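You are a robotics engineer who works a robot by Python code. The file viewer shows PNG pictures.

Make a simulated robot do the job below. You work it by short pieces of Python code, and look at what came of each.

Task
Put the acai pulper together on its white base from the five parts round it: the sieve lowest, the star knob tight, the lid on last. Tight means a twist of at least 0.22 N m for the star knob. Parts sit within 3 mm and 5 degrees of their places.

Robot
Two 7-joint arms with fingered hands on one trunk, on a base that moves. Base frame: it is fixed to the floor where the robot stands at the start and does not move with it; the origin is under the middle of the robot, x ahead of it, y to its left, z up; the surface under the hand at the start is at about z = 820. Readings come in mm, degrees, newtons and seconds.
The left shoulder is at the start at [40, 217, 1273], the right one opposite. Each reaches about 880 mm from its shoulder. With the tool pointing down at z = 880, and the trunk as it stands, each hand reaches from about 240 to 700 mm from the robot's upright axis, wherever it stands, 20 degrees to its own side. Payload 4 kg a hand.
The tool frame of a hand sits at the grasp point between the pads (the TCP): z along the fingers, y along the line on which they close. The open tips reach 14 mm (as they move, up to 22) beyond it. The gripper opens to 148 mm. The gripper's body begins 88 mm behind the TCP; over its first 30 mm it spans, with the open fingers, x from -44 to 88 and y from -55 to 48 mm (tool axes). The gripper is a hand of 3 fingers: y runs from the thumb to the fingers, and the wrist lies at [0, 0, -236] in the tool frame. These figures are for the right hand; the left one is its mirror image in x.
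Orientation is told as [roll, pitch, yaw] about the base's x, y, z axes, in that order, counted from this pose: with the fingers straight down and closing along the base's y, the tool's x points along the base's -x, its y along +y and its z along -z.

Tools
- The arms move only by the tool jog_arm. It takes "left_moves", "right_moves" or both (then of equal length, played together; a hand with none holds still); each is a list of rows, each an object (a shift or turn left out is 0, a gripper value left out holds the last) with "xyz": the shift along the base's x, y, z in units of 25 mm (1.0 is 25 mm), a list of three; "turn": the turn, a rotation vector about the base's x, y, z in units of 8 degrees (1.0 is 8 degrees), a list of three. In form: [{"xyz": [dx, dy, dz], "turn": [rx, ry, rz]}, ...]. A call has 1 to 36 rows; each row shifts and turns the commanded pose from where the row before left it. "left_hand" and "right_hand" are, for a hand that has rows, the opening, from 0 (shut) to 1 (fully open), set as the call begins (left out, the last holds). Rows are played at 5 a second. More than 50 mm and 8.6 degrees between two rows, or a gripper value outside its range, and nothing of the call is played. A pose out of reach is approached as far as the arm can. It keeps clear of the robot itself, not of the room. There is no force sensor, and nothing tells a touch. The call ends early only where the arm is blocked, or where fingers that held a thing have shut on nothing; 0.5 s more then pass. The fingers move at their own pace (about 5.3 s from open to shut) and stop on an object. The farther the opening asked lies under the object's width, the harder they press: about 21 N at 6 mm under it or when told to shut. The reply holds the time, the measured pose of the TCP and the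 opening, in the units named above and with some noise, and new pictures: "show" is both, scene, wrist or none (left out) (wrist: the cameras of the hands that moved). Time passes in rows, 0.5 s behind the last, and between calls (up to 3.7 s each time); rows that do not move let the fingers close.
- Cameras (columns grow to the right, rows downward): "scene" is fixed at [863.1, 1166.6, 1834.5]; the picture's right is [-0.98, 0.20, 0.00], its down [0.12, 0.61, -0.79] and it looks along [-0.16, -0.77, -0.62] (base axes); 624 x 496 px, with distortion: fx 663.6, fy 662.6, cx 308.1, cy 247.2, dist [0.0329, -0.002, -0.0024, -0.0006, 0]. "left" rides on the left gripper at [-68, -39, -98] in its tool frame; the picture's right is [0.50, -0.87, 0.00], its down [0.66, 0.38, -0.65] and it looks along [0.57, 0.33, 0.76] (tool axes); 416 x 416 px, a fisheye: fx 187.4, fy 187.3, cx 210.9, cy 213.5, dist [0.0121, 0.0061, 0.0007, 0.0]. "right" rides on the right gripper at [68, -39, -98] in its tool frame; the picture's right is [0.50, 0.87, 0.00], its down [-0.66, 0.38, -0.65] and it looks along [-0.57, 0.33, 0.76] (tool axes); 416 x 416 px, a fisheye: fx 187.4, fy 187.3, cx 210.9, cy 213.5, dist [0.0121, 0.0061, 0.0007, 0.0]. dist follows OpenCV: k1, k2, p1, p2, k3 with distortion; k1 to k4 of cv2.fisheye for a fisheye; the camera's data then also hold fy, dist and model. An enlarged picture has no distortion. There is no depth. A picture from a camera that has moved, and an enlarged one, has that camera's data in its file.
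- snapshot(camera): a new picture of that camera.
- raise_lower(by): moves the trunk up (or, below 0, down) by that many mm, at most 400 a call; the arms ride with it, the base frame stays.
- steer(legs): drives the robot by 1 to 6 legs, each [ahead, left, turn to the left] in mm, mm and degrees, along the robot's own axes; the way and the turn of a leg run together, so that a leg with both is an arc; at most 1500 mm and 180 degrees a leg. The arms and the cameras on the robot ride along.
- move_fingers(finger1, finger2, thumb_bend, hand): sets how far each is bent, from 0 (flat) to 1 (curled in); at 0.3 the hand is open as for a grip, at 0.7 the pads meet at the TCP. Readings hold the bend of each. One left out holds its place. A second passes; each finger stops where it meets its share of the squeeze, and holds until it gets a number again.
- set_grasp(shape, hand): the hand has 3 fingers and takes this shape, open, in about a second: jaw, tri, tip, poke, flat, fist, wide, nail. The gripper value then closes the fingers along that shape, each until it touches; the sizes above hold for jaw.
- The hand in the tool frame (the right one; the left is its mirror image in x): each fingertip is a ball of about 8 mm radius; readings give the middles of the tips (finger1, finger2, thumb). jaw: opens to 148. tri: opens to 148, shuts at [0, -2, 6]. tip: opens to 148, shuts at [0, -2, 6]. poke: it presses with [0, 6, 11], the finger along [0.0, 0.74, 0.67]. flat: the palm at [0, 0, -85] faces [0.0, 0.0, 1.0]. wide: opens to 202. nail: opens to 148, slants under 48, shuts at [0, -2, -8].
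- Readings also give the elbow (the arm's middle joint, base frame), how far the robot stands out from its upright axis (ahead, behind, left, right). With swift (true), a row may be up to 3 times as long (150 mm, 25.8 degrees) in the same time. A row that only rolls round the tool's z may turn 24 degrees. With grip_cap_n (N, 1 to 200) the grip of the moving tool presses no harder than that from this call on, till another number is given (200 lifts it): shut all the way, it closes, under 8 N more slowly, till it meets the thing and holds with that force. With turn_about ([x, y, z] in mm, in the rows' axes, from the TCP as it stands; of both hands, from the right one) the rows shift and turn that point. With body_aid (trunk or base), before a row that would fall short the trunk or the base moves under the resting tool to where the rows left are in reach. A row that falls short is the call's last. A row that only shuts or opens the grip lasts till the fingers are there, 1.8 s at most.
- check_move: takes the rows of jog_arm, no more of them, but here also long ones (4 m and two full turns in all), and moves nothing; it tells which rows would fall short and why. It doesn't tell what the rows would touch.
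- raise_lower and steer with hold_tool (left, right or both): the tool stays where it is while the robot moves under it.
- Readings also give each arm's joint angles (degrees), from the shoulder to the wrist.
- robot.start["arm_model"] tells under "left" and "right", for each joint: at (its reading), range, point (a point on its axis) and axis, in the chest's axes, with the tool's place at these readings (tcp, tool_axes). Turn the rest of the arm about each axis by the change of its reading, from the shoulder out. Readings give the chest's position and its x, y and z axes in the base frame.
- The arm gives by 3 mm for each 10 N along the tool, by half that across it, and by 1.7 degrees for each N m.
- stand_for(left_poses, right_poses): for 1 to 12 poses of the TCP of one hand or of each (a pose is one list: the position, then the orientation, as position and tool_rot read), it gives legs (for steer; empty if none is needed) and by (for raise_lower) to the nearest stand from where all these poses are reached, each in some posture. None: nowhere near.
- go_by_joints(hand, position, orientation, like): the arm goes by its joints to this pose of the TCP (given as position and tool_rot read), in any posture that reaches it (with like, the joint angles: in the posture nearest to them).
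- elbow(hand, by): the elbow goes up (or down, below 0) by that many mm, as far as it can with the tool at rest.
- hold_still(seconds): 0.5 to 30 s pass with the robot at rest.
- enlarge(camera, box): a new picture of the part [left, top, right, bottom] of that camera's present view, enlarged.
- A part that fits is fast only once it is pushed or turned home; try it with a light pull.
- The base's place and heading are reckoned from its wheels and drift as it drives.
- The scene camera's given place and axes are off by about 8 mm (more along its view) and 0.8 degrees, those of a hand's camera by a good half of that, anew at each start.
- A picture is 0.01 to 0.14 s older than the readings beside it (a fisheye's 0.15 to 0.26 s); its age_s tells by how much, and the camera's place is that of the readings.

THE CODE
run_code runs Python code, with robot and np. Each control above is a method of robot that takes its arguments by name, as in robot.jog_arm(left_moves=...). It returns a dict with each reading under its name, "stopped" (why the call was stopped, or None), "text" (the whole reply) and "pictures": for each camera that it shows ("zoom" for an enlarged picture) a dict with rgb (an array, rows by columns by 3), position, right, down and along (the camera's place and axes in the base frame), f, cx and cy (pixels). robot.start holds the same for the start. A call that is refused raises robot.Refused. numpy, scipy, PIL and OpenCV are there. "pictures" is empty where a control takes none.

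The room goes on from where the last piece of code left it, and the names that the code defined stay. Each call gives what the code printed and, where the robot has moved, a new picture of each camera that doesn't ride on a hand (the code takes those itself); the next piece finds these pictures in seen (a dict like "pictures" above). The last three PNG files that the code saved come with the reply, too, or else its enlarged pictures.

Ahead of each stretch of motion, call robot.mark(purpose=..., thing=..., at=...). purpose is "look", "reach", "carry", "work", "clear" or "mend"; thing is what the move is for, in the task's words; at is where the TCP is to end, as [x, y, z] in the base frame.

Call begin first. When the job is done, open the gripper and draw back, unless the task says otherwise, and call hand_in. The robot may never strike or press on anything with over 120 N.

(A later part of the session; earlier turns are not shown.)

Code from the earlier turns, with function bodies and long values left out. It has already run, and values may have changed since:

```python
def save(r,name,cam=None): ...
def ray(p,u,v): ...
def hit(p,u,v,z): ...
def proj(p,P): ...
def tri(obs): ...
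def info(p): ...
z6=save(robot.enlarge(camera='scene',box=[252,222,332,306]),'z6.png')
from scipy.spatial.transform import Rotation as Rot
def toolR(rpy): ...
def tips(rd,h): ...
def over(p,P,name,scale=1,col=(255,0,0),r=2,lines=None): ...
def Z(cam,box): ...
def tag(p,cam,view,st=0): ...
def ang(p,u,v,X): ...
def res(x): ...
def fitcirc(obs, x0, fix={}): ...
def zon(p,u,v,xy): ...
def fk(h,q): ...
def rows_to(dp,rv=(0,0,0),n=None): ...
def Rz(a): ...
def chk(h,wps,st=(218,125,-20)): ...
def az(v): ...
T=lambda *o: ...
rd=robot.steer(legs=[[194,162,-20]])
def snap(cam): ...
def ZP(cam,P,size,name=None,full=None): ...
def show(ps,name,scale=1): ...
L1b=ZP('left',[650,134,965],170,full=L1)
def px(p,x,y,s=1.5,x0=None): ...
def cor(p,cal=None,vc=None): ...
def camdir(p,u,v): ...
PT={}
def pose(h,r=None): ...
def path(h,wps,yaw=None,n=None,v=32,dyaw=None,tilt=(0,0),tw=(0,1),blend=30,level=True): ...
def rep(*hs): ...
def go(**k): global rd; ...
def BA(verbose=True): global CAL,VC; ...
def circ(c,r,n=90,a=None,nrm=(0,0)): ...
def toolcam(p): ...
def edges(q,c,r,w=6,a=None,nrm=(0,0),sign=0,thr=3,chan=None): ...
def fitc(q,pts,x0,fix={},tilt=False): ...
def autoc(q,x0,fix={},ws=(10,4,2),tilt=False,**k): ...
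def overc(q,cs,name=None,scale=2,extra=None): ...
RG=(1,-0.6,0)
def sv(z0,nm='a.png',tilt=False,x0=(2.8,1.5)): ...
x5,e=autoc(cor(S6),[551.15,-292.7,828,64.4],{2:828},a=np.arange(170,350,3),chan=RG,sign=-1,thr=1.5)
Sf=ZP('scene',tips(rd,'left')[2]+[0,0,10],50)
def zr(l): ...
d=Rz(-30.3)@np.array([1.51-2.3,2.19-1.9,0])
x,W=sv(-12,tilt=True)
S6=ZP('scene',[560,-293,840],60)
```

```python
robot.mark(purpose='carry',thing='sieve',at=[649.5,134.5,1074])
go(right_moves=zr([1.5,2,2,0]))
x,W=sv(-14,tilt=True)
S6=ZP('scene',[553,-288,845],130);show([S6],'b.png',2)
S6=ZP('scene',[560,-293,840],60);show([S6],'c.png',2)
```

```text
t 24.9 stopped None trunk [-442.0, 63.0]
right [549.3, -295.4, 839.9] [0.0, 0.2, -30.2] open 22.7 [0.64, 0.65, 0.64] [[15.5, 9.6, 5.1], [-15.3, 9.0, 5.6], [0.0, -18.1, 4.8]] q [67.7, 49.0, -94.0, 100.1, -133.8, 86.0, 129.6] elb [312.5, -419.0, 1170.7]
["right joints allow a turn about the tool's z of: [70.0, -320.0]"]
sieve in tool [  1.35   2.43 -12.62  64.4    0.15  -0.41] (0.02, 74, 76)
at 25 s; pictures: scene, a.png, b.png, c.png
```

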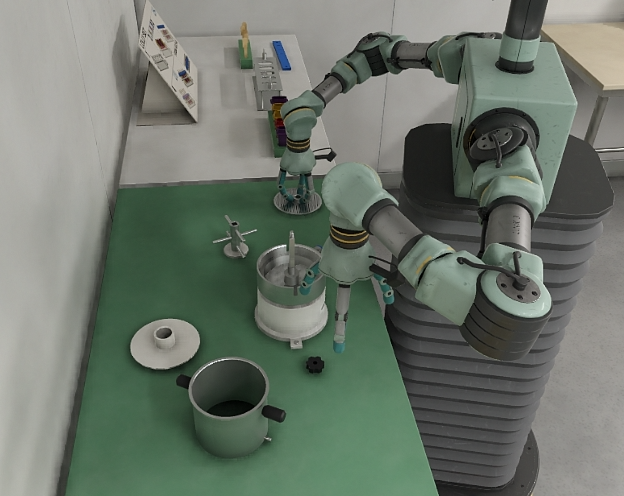

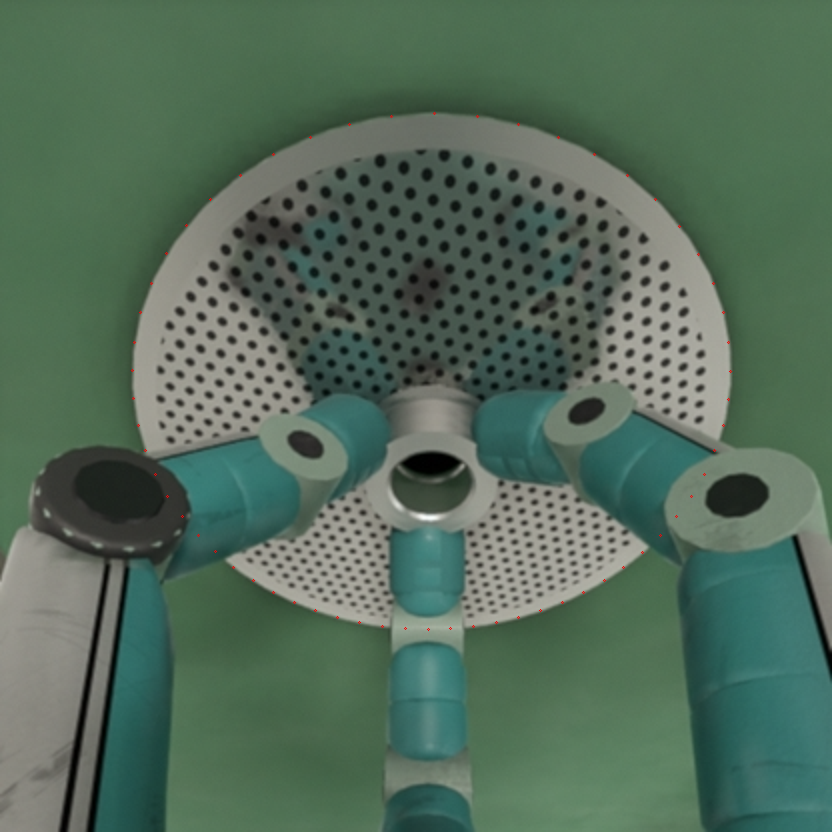

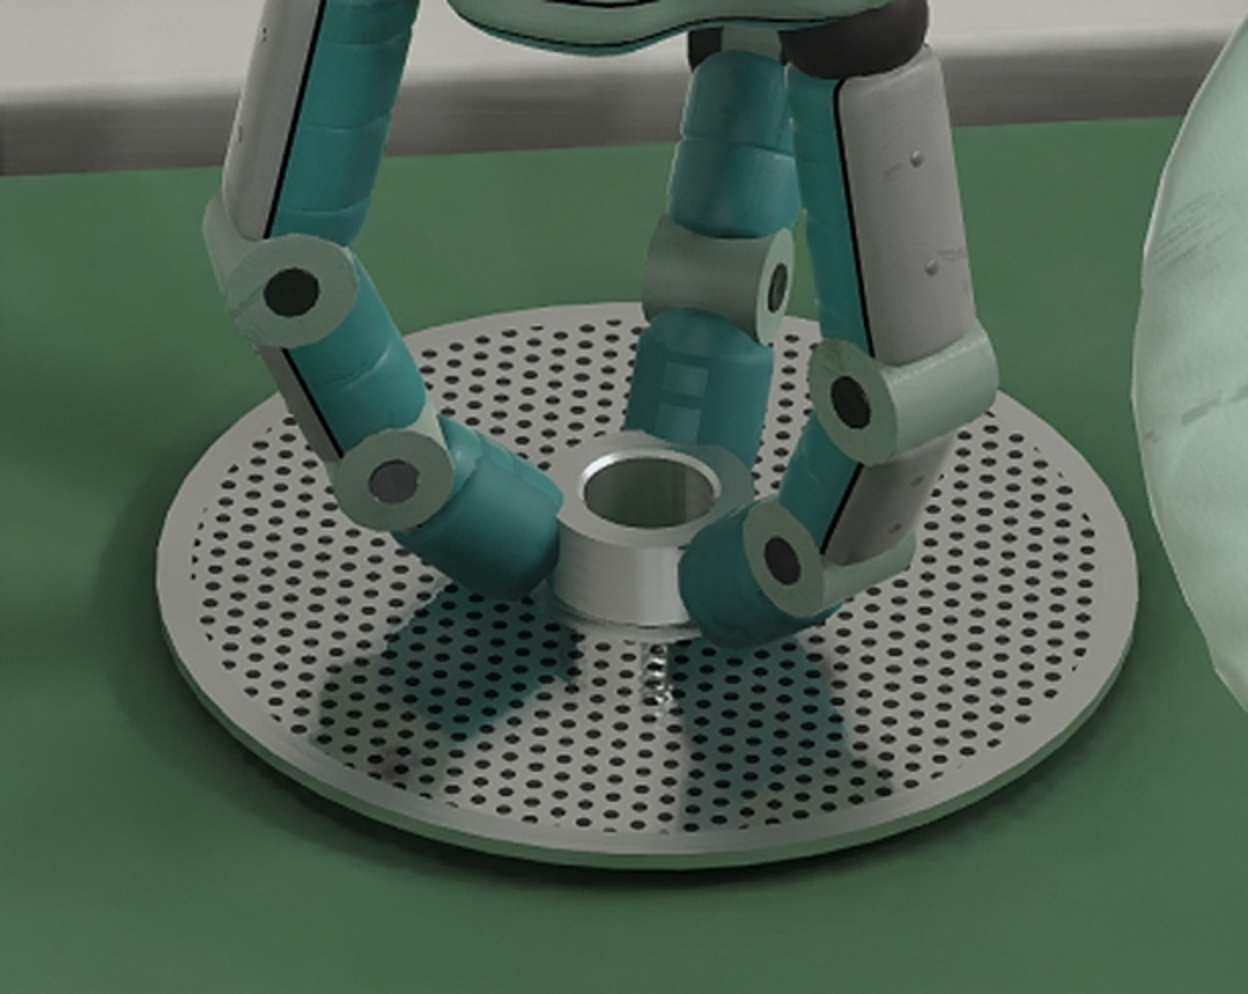

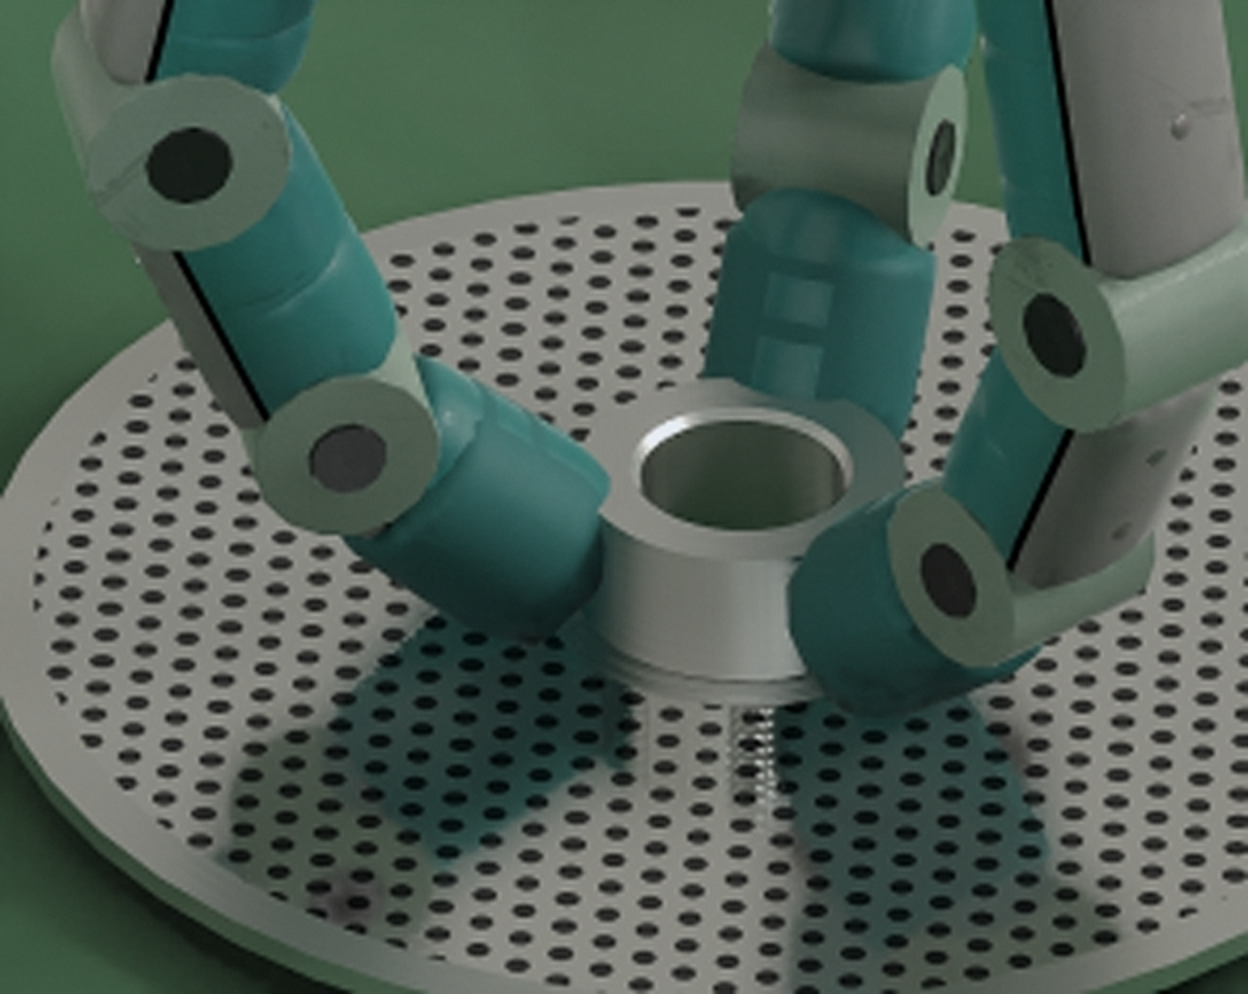

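```python
go(right_moves=zr([1,2,3,4,4,3,1,0]))
x,W=sv(-13,tilt=True)
```

```text
t 26.6 stopped None trunk [-442.0, 63.0]
right [549.0, -295.6, 859.4] [0.0, 0.1, -30.4] open 22.7 [0.64, 0.65, 0.64] [[15.5, 9.6, 5.1], [-15.3, 9.0, 5.6], [0.0, -18.1, 4.8]] q [69.7, 49.9, -93.7, 101.8, -133.2, 88.3, 129.0] elb [312.2, -422.4, 1179.0]
["right joints allow a turn about the tool's z of: [70.0, -320.0]"]
sieve in tool [  1.34   2.44 -12.65  64.4    0.14  -0.43] (0.01, 72, 76)
at 27 s; pictures: scene, a.png
```

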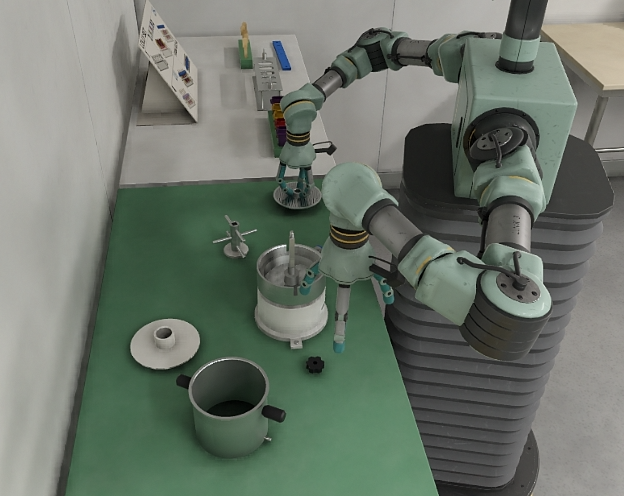

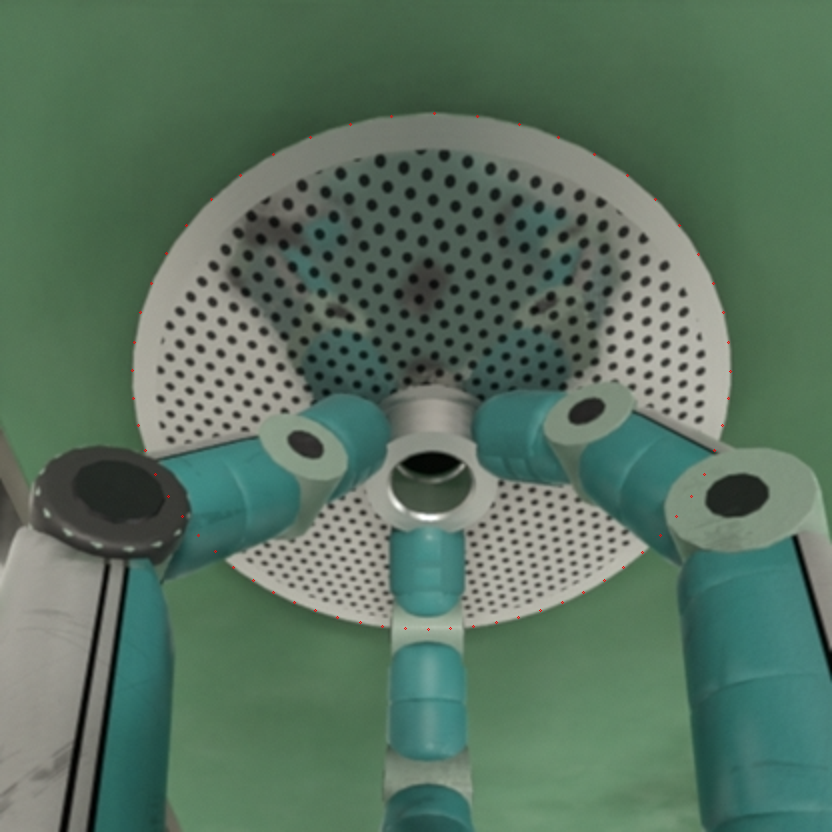

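```python
rm=path('right',[[560,-200,930],[622,30,1088],[649.5,134.5,1080]],yaw=-30.3,n=26,blend=70)+[{}]
t=robot.check_move(right_moves=rm)['text'];print(t)
if 'short' not in t:
    go(right_moves=rm)
    x,W=sv(-13,tilt=True)
    S7=ZP('scene',[650,134,1030],170);show([S7],'b.png',2)
    L7=ZP('left',[650,134,1045],130);show([L7],'c.png',2)
```

```text
every row is in reach
right fingertips at the last pose, as now bent (base frame): [[641.0, 152.0, 1075.0], [668.0, 135.0, 1075.0], [640.0, 120.0, 1075.0]]
t 33.1 stopped None trunk [-442.0, 63.0]
right [648.5, 135.5, 1079.0] [-0.1, 0.1, -30.4] open 22.7 [0.64, 0.65, 0.64] [[16.7, 9.1, 4.4], [-14.5, 10.2, 4.9], [0.0, -18.1, 4.8]] q [93.0, -10.9, -84.9, 83.1, -126.6, 116.4, 155.4] elb [536.6, -123.2, 1292.4]
["right joints allow a turn about the tool's z of: [40.0, -330.0]"]
sieve in tool [  1.41   2.49 -12.64  64.4    0.16  -0.31] (0.0, 67, 67)
at 33 s; pictures: scene, a.png, b.png, c.png
```

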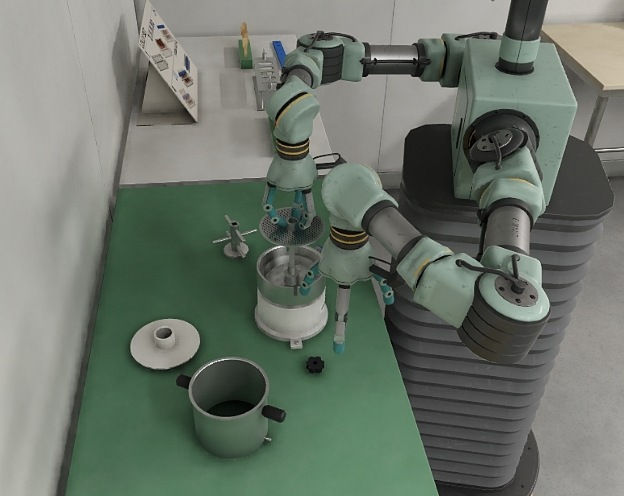

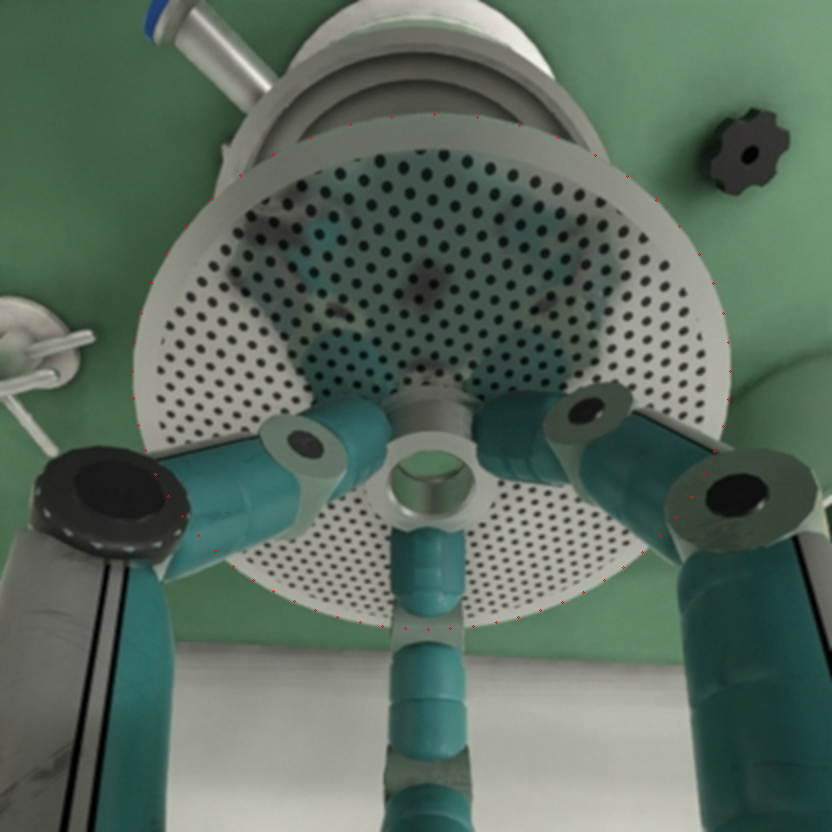

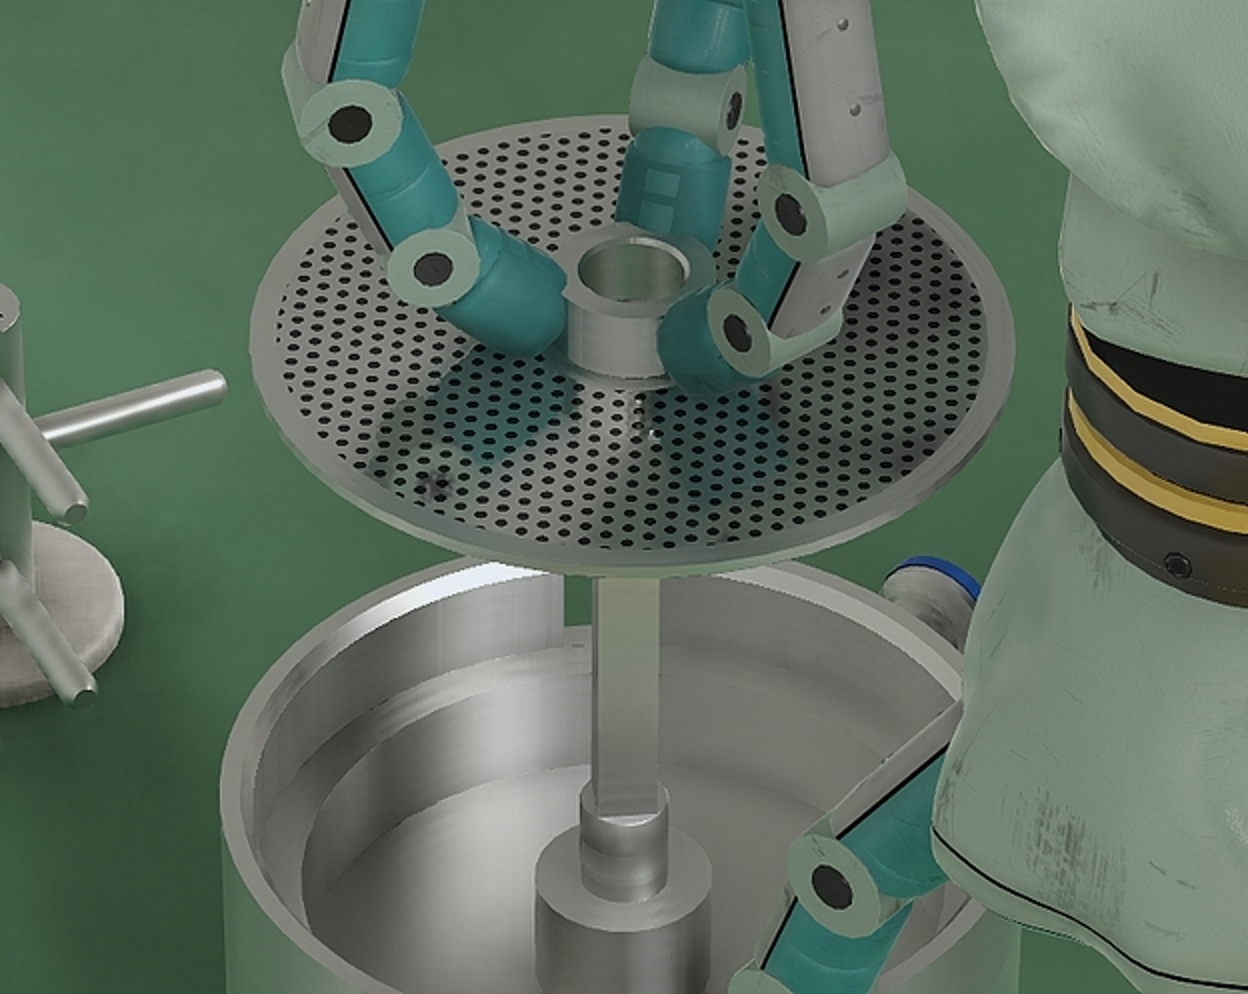

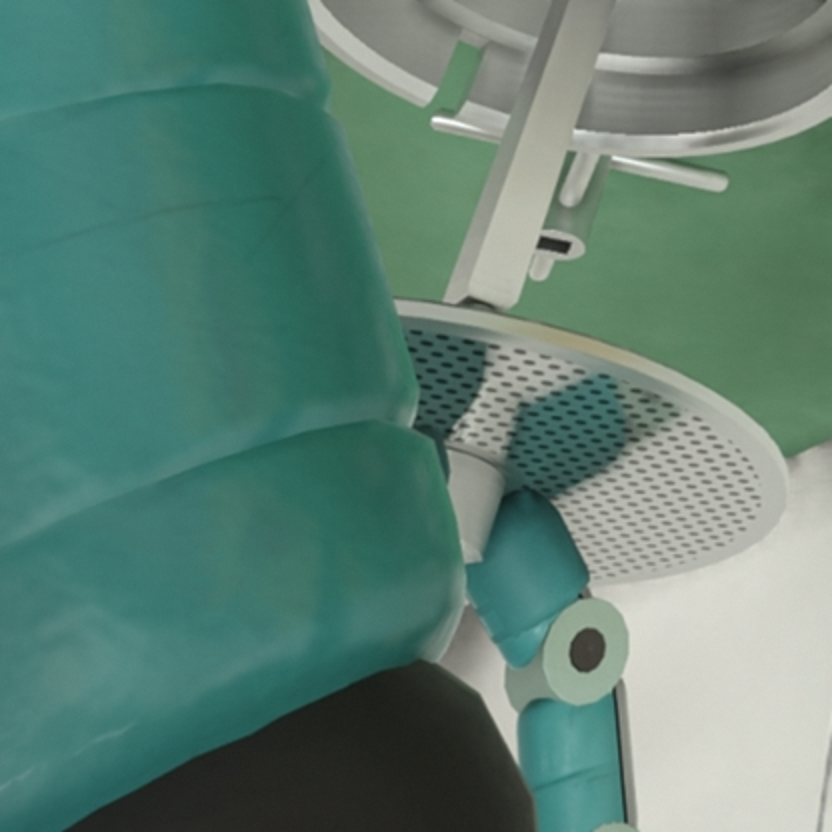

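```python
xs=x.copy()
b,e=autoc(cor(z6),[649.6,134.7,967,71.6],{2:967},a=np.arange(175,345,2),chan=RG,sign=-1,thr=1.5);print('bowl scene',b,e);BS=b
print('bowl L1',autoc(cor(L1b),b[:4],{3:b[3]},a=np.r_[90:260:2,270:350:2],chan=RG,sign=-1,thr=1.5))
s,e=autoc(cor(S7),[649,135,1067,64.5],{2:1068},a=np.arange(170,350,2),ws=(14,4,2),chan=RG,sign=-1,thr=1.5);print('sieve scene',s,e)
o=cor(S7)['position'];dS=(s[:3]-o)/(s[2]-o[2]);print('ray per z',dS)
sl_,e=autoc(cor(L7),s[:4],{2:1068,3:64.5},a=np.arange(-40,20,1),ws=(14,4,2),thr=1.);print('sieve left',sl_,e)
def toolworld(p,h='right'):
    q=cor(toolcam(p));M=Rot.from_euler('xyz',rd[h+'_tool_rot'],degrees=True).as_matrix()
    for k in('position','right','down','along'): q[k]=M@q[k]
    return q
Wb=tag(Z('right',[145,85,285,185]),'right','x',1);q=toolworld(Wb)
bb,e=autoc(q,[2,0,-113,b[3]],{3:b[3]},a=np.r_[110:150:1,210:255:1],ws=(8,4,2),chan=RG,sign=-1,thr=1.5);print('bowl',bb,e)
bb,e=autoc(q,bb[:4],{3:b[3]},a=np.r_[110:255:1],ws=(2,2),thr=1.5);print('bowl',bb,e);overc(q,[bb],'a.png')
print('sieve',Rot.from_euler('xyz',rd['right_tool_rot'],degrees=True).apply(xs[:3]))
overc(cor(S7),[s,b],'b.png')
R8=snap('right');R8k=ZP('right',PT['knob'],100,full=R8);R8b=ZP('right',[738,-112,870],150,full=R8);show([R8k,R8b],'c.png',1.5);rd8=rd
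```

```text
bowl scene [649.8  134.72 967.    71.49   0.     0.  ] (0.0, 76, 76)
bowl L1 (array([649.66, 135.25, 967.5 ,  71.49,   0.  ,   0.  ]), (0.0, 123, 123))
sieve scene [ 649.42  137.61 1068.     64.56    0.      0.  ] (0.01, 59, 61)
ray per z [0.27 1.34 1.  ]
sieve left [ 645.2   147.94 1068.     64.5     0.      0.  ] (0.85, 9, 27)
bowl [   2.61   -2.27 -114.02   71.49    0.      0.  ] (0.01, 52, 54)
bowl [   2.66   -2.26 -113.99   71.49    0.      0.  ] (0.01, 98, 105)
sieve [  2.44   1.43 -12.65]
at 33 s; pictures: a.png, b.png, c.png
```

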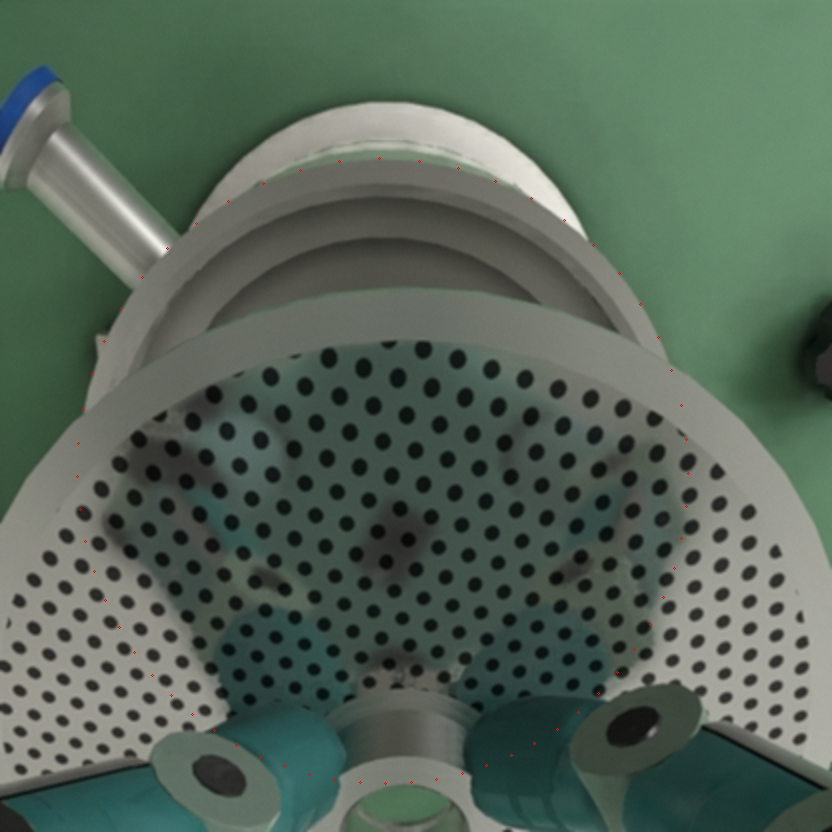

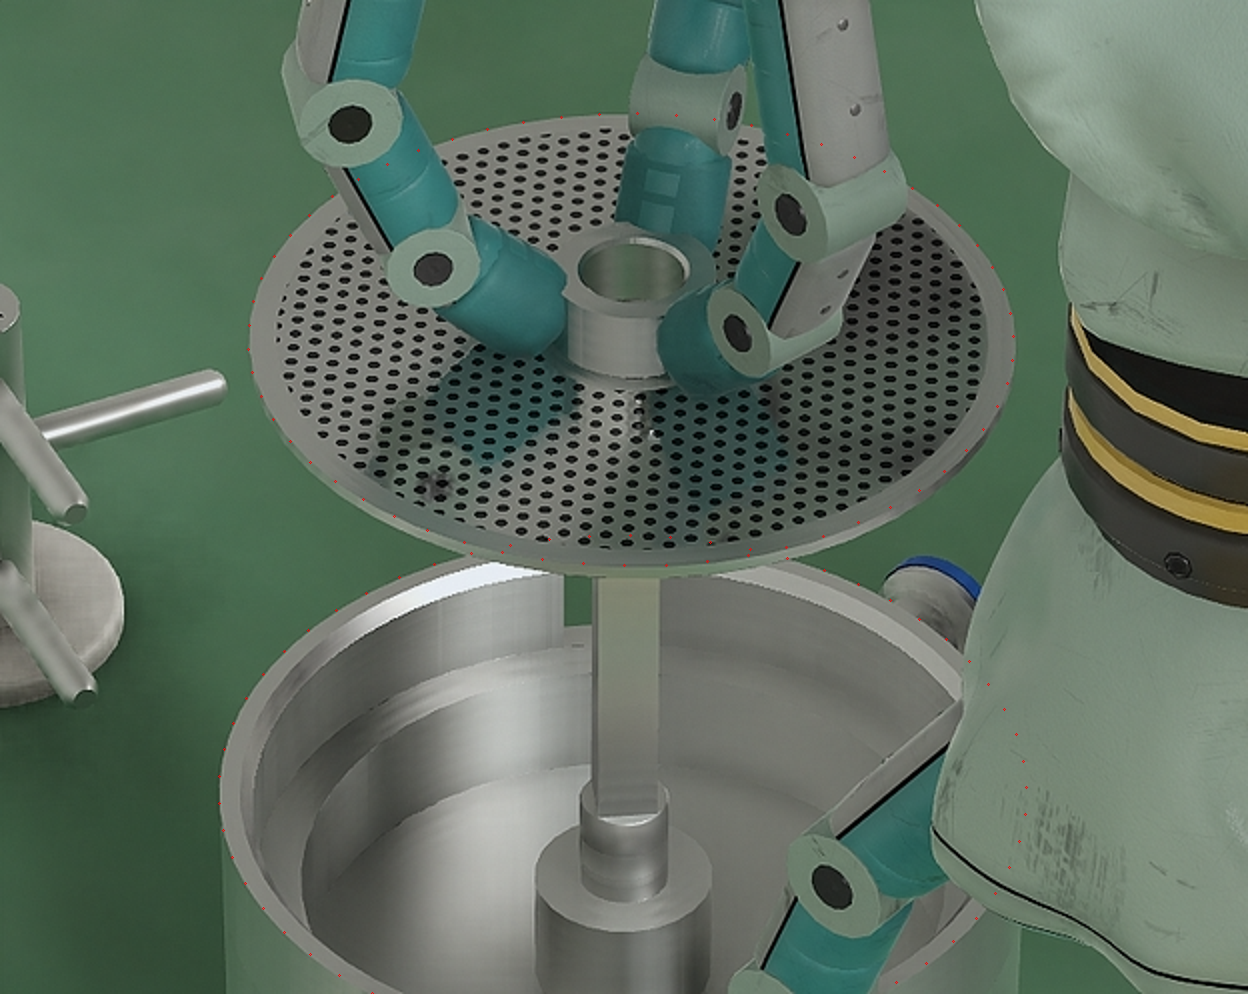

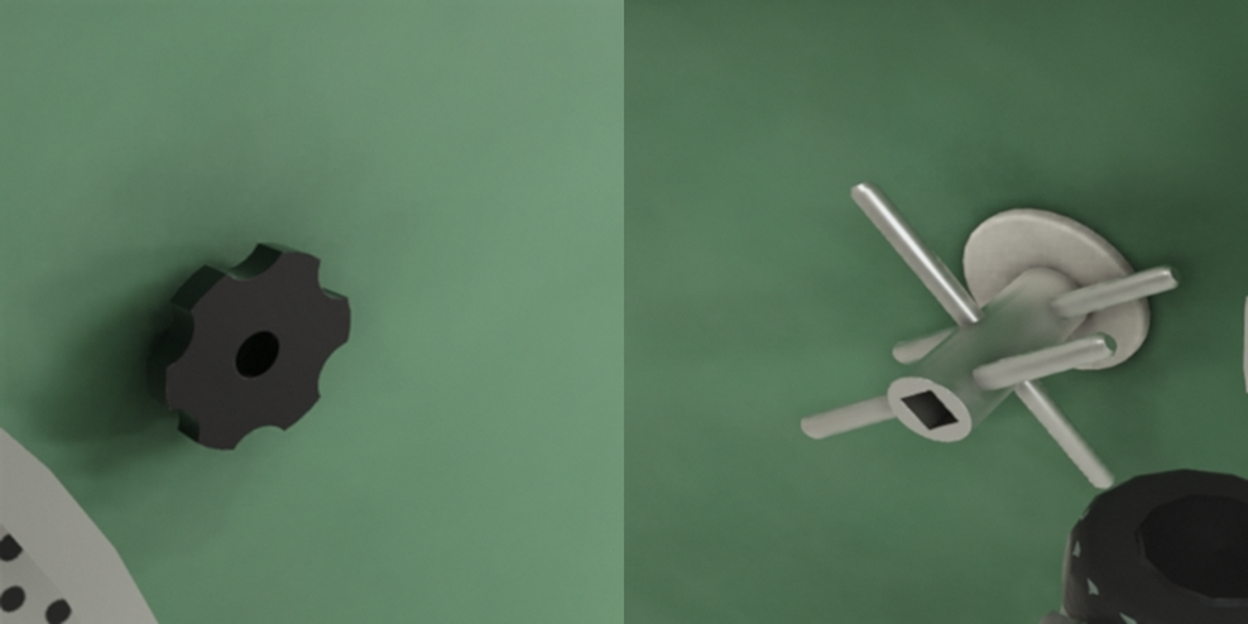

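```python
robot.mark(purpose='carry',thing='sieve',at=[648.6,132,962])
def R_(l): return [{'xyz':(np.array(v,float)/25).tolist()} for v in l]
go(right_moves=R_([(0.05,-1.75,-2),(0.05,-1.75,-5),(0,0,-7),(0,0,-6),(0,0,-2),(0,0,0)]))
def align(zg):
    xs,W=sv(-13,nm=None,tilt=True,x0=(1.4,2.5))
    Mw=Rot.from_euler('xyz',rd['right_tool_rot'],degrees=True);sw=Mw.apply(xs[:3])
    Wb=tag(Z('right',[115,85,310,280]),'right','x',1);q=toolworld(Wb)
    bb,e=autoc(q,[2.5,1.4,zg,71.5],{3:71.5},a=np.r_[110:150:1,210:255:1],ws=(6,3,2),chan=RG,sign=-1,thr=1.5)
    print('bowl-sieve',bb[:3]-sw,e);overc(q,[bb],'a.png')
    zs=967+sw[2]-bb[2]
    S7=ZP('scene',[650,134,zs],150)
    s,e=autoc(cor(S7),[649.8,134.7,zs,64.55],{2:zs,3:64.55},a=np.arange(170,350,2),ws=(8,4,2),thr=1.5);print('scene bowl-sieve',BS[:3]-s[:3],e)
    overc(cor(S7),[s],'b.png')
align(-92)
```

```text
t 34.5 stopped None trunk [-442.0, 63.0]
right [651.2, 131.8, 1057.3] [-0.1, 0.1, -30.4] open 22.7 [0.64, 0.65, 0.64] [[16.7, 9.1, 4.4], [-14.5, 10.2, 4.9], [0.0, -18.1, 4.8]] q [90.7, -10.3, -86.2, 83.8, -127.8, 114.7, 156.2] elb [540.1, -129.9, 1277.2]
["right joints allow a turn about the tool's z of: [30.0, -330.0]"]
sieve in tool [  1.29   2.49 -12.68  64.4    0.24  -0.39] (0.01, 62, 64)
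bowl-sieve [ -0.46   0.6  -79.98] (0.01, 52, 57)
scene bowl-sieve [ -0.68   0.98 -79.98] (0.08, 61, 64)
at 35 s; pictures: scene, a.png, b.png
```

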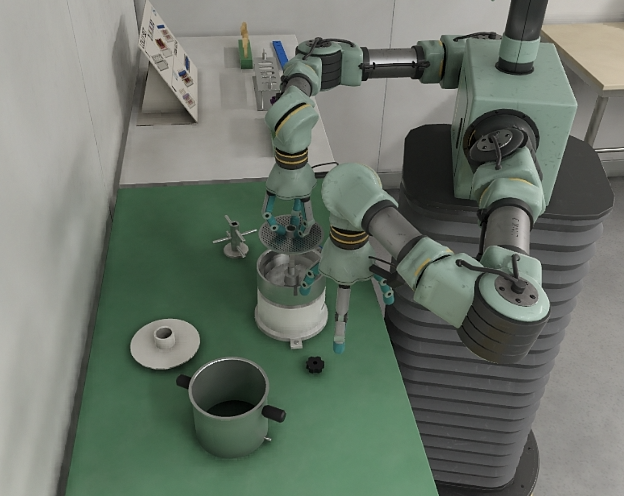

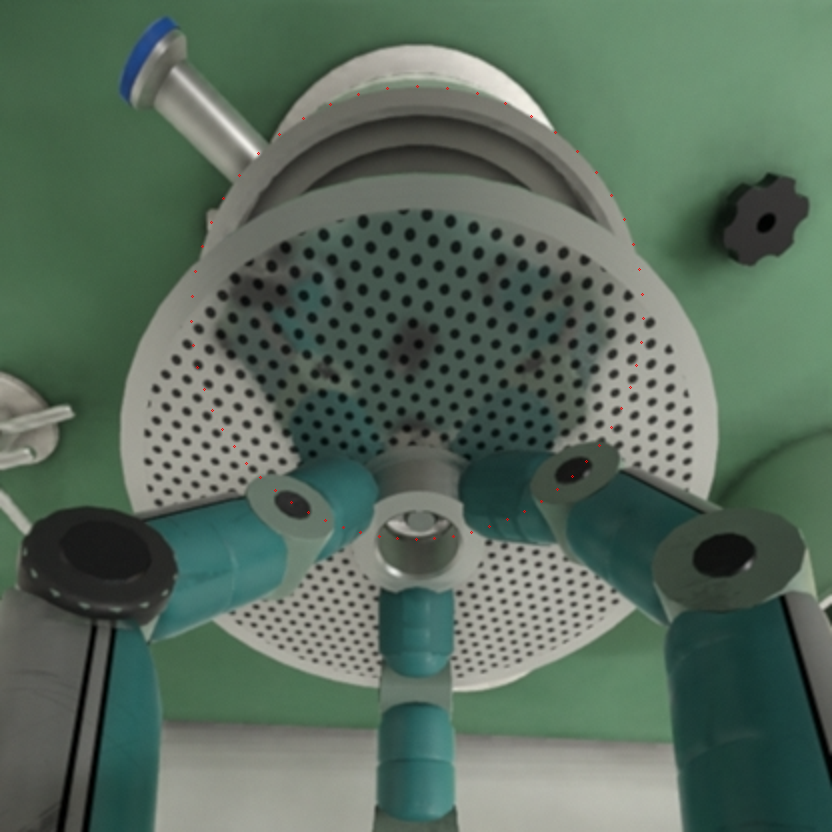

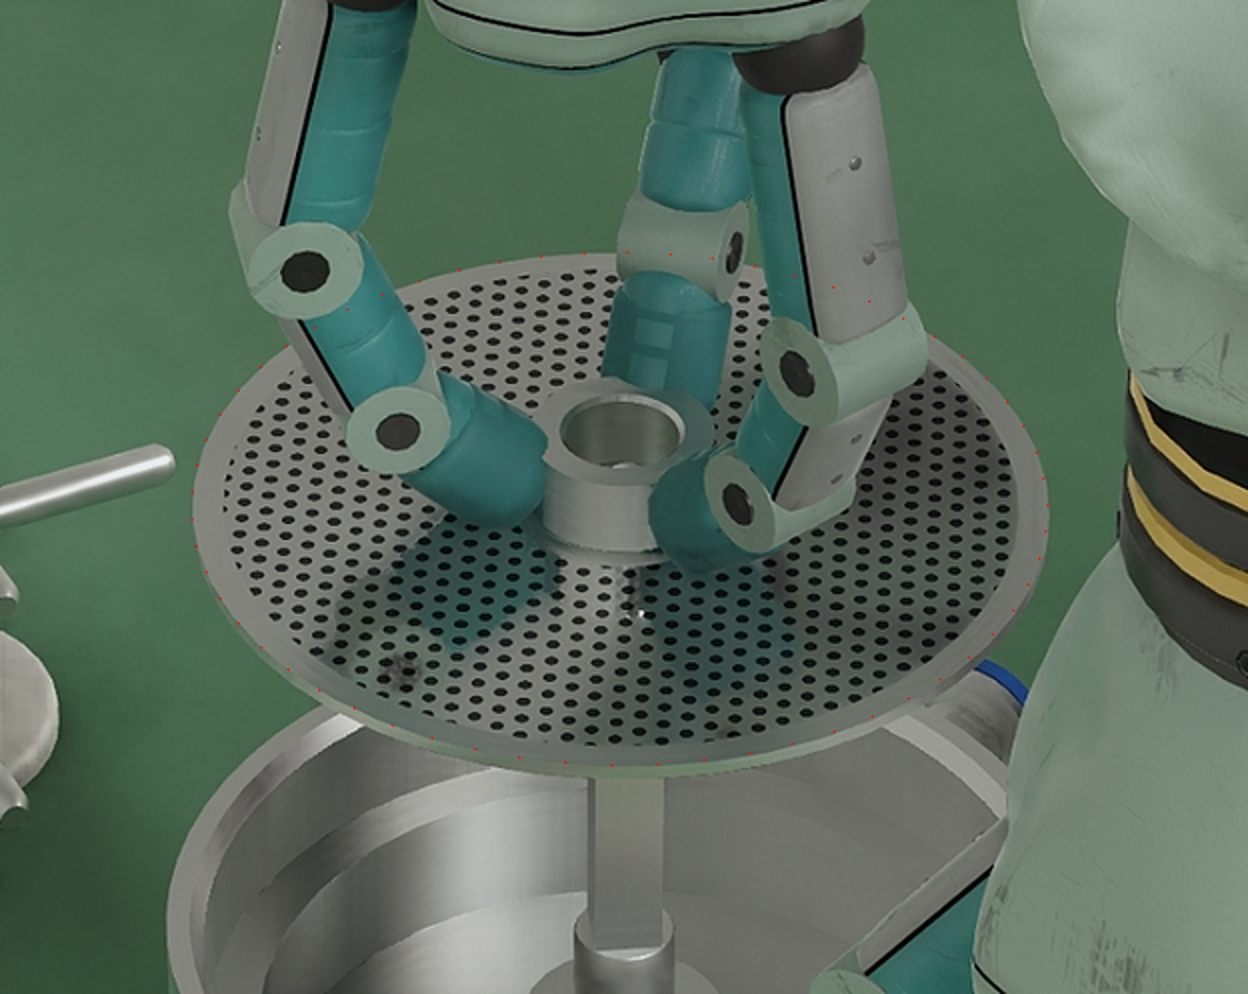

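```python
go(right_moves=R_([(-0.5,0.6,-1.5),(0,0,-3),(0,0,-3),(0,0,-4),(0,0,-7),(0,0,-10),(0,0,-11),(0,0,-11),(0,0,-11),(0,0,-8),(0,0,-4),(0,0,0)]))
align(-19)
Wh=tag(Z('right',[165,170,265,270]),'right','x',1);show([Wh,snap('right')],'c.png',2)
```

```text
t 37.1 stopped None trunk [-442.0, 63.0]
right [650.0, 131.9, 985.3] [-0.1, 0.1, -30.4] open 22.7 [0.64, 0.65, 0.64] [[16.2, 10.5, 4.9], [-16.3, 9.4, 5.2], [0.0, -18.1, 4.8]] q [82.9, -10.3, -90.7, 83.2, -132.2, 109.0, 158.6] elb [537.6, -128.5, 1227.7]
["right joints allow a turn about the tool's z of: [30.0, -340.0]"]
sieve in tool [  1.39   2.42 -12.86  64.4    0.45  -0.52] (0.03, 61, 62)
bowl-sieve [ 0.34  0.38 -9.71] (0.0, 78, 78)
scene bowl-sieve [-0.55 -3.13 -9.71] (0.12, 35, 45)
at 37 s; pictures: scene, a.png, b.png, c.png
```

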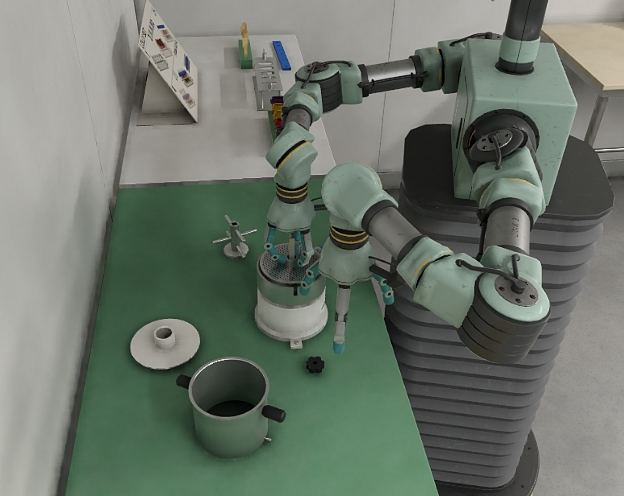

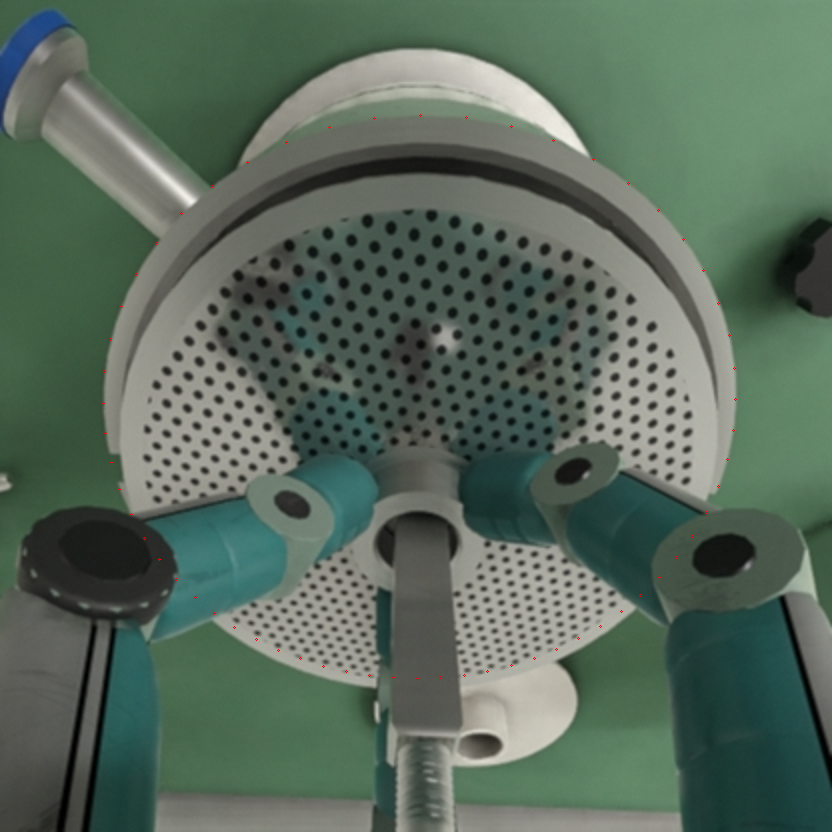

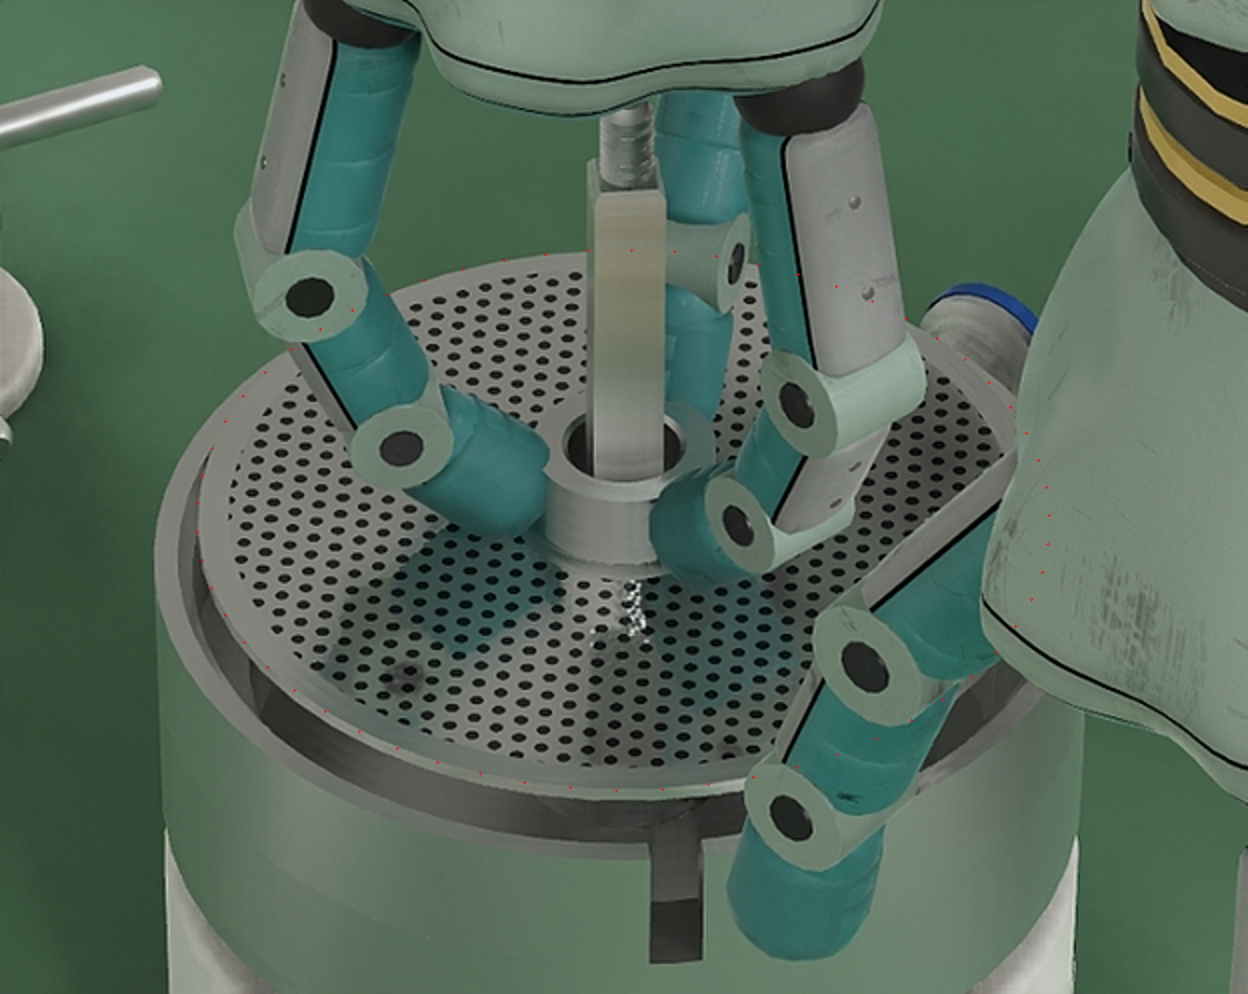

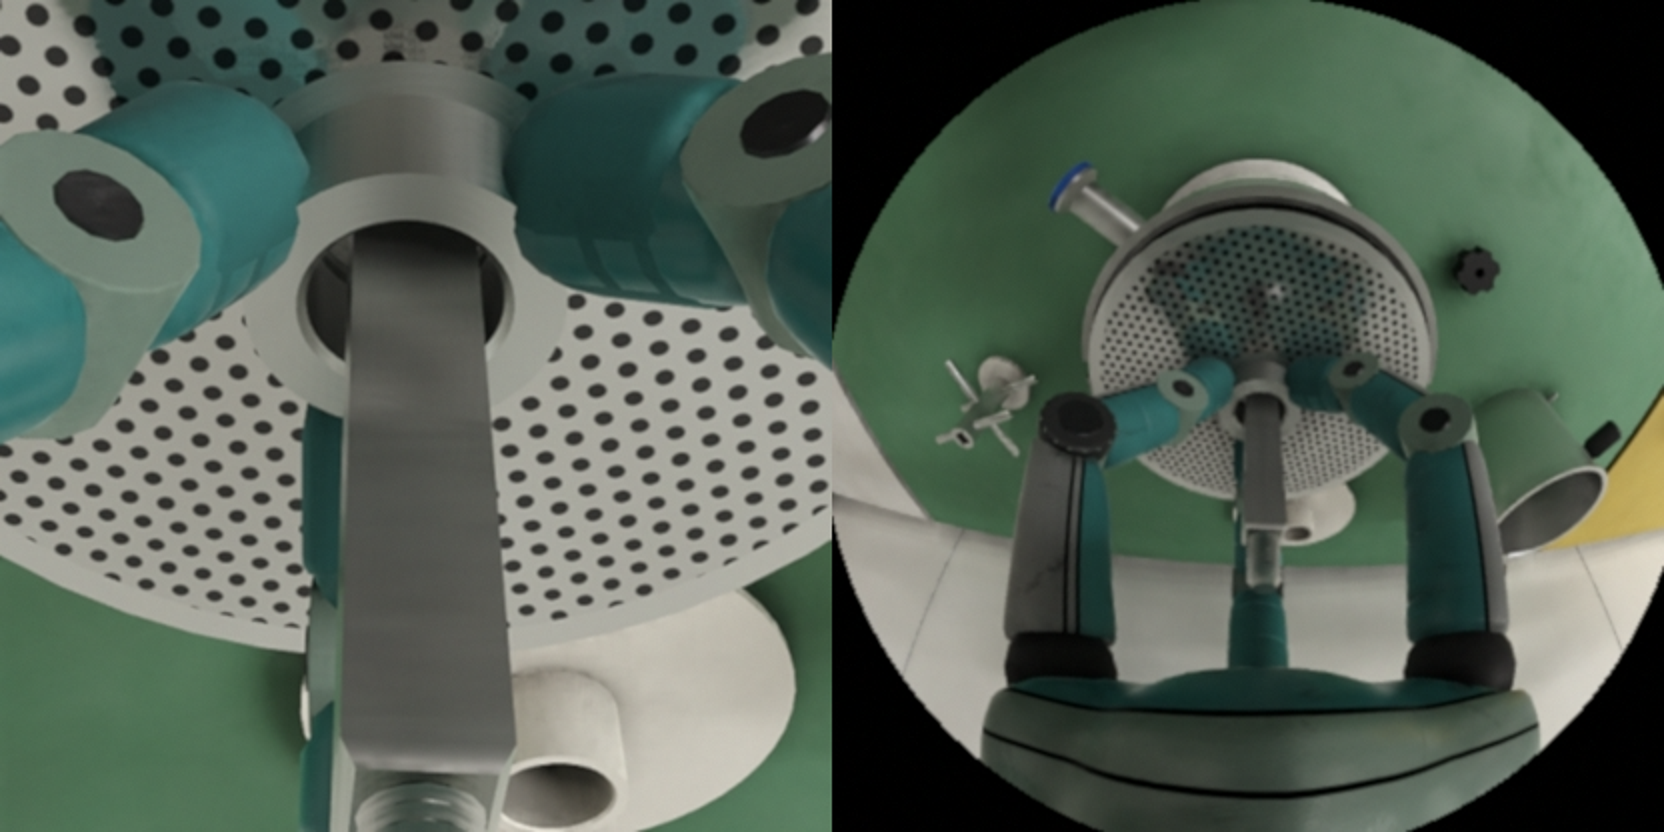

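```python
go(right_moves=R_([(0.1,0.5,-2),(0,0,-3.5),(0,0,-3),(0,0,-2.5),(0,0,-2.5),(0,0,-3),(0,0,-3),(0,0,-1.5),(0,0,0),(0,0,0)]))
align(-2)
Wh=tag(Z('right',[160,255,270,365]),'right','x',1);show([Wh,snap('right')],'c.png',2)
```

```text
t 39.2 stopped None trunk [-442.0, 63.0]
right [649.7, 133.5, 963.0] [-0.1, 0.1, -30.4] open 22.5 [0.64, 0.65, 0.64] [[17.4, 9.9, 5.4], [-15.0, 10.0, 4.8], [0.0, -18.1, 4.8]] q [80.6, -10.5, -91.9, 82.4, -133.4, 107.3, 159.0] elb [534.6, -124.9, 1212.8]
["right joints allow a turn about the tool's z of: [30.0, -340.0]"]
sieve in tool [  1.34   2.55 -15.23  64.4   -2.92   2.51] (0.16, 40, 56)
bowl-sieve [ 0.35 -0.75 16.  ] (0.0, 77, 77)
scene bowl-sieve [ 0.3  1.6 16. ] (0.12, 42, 46)
at 39 s; pictures: scene, a.png, b.png, c.png
```

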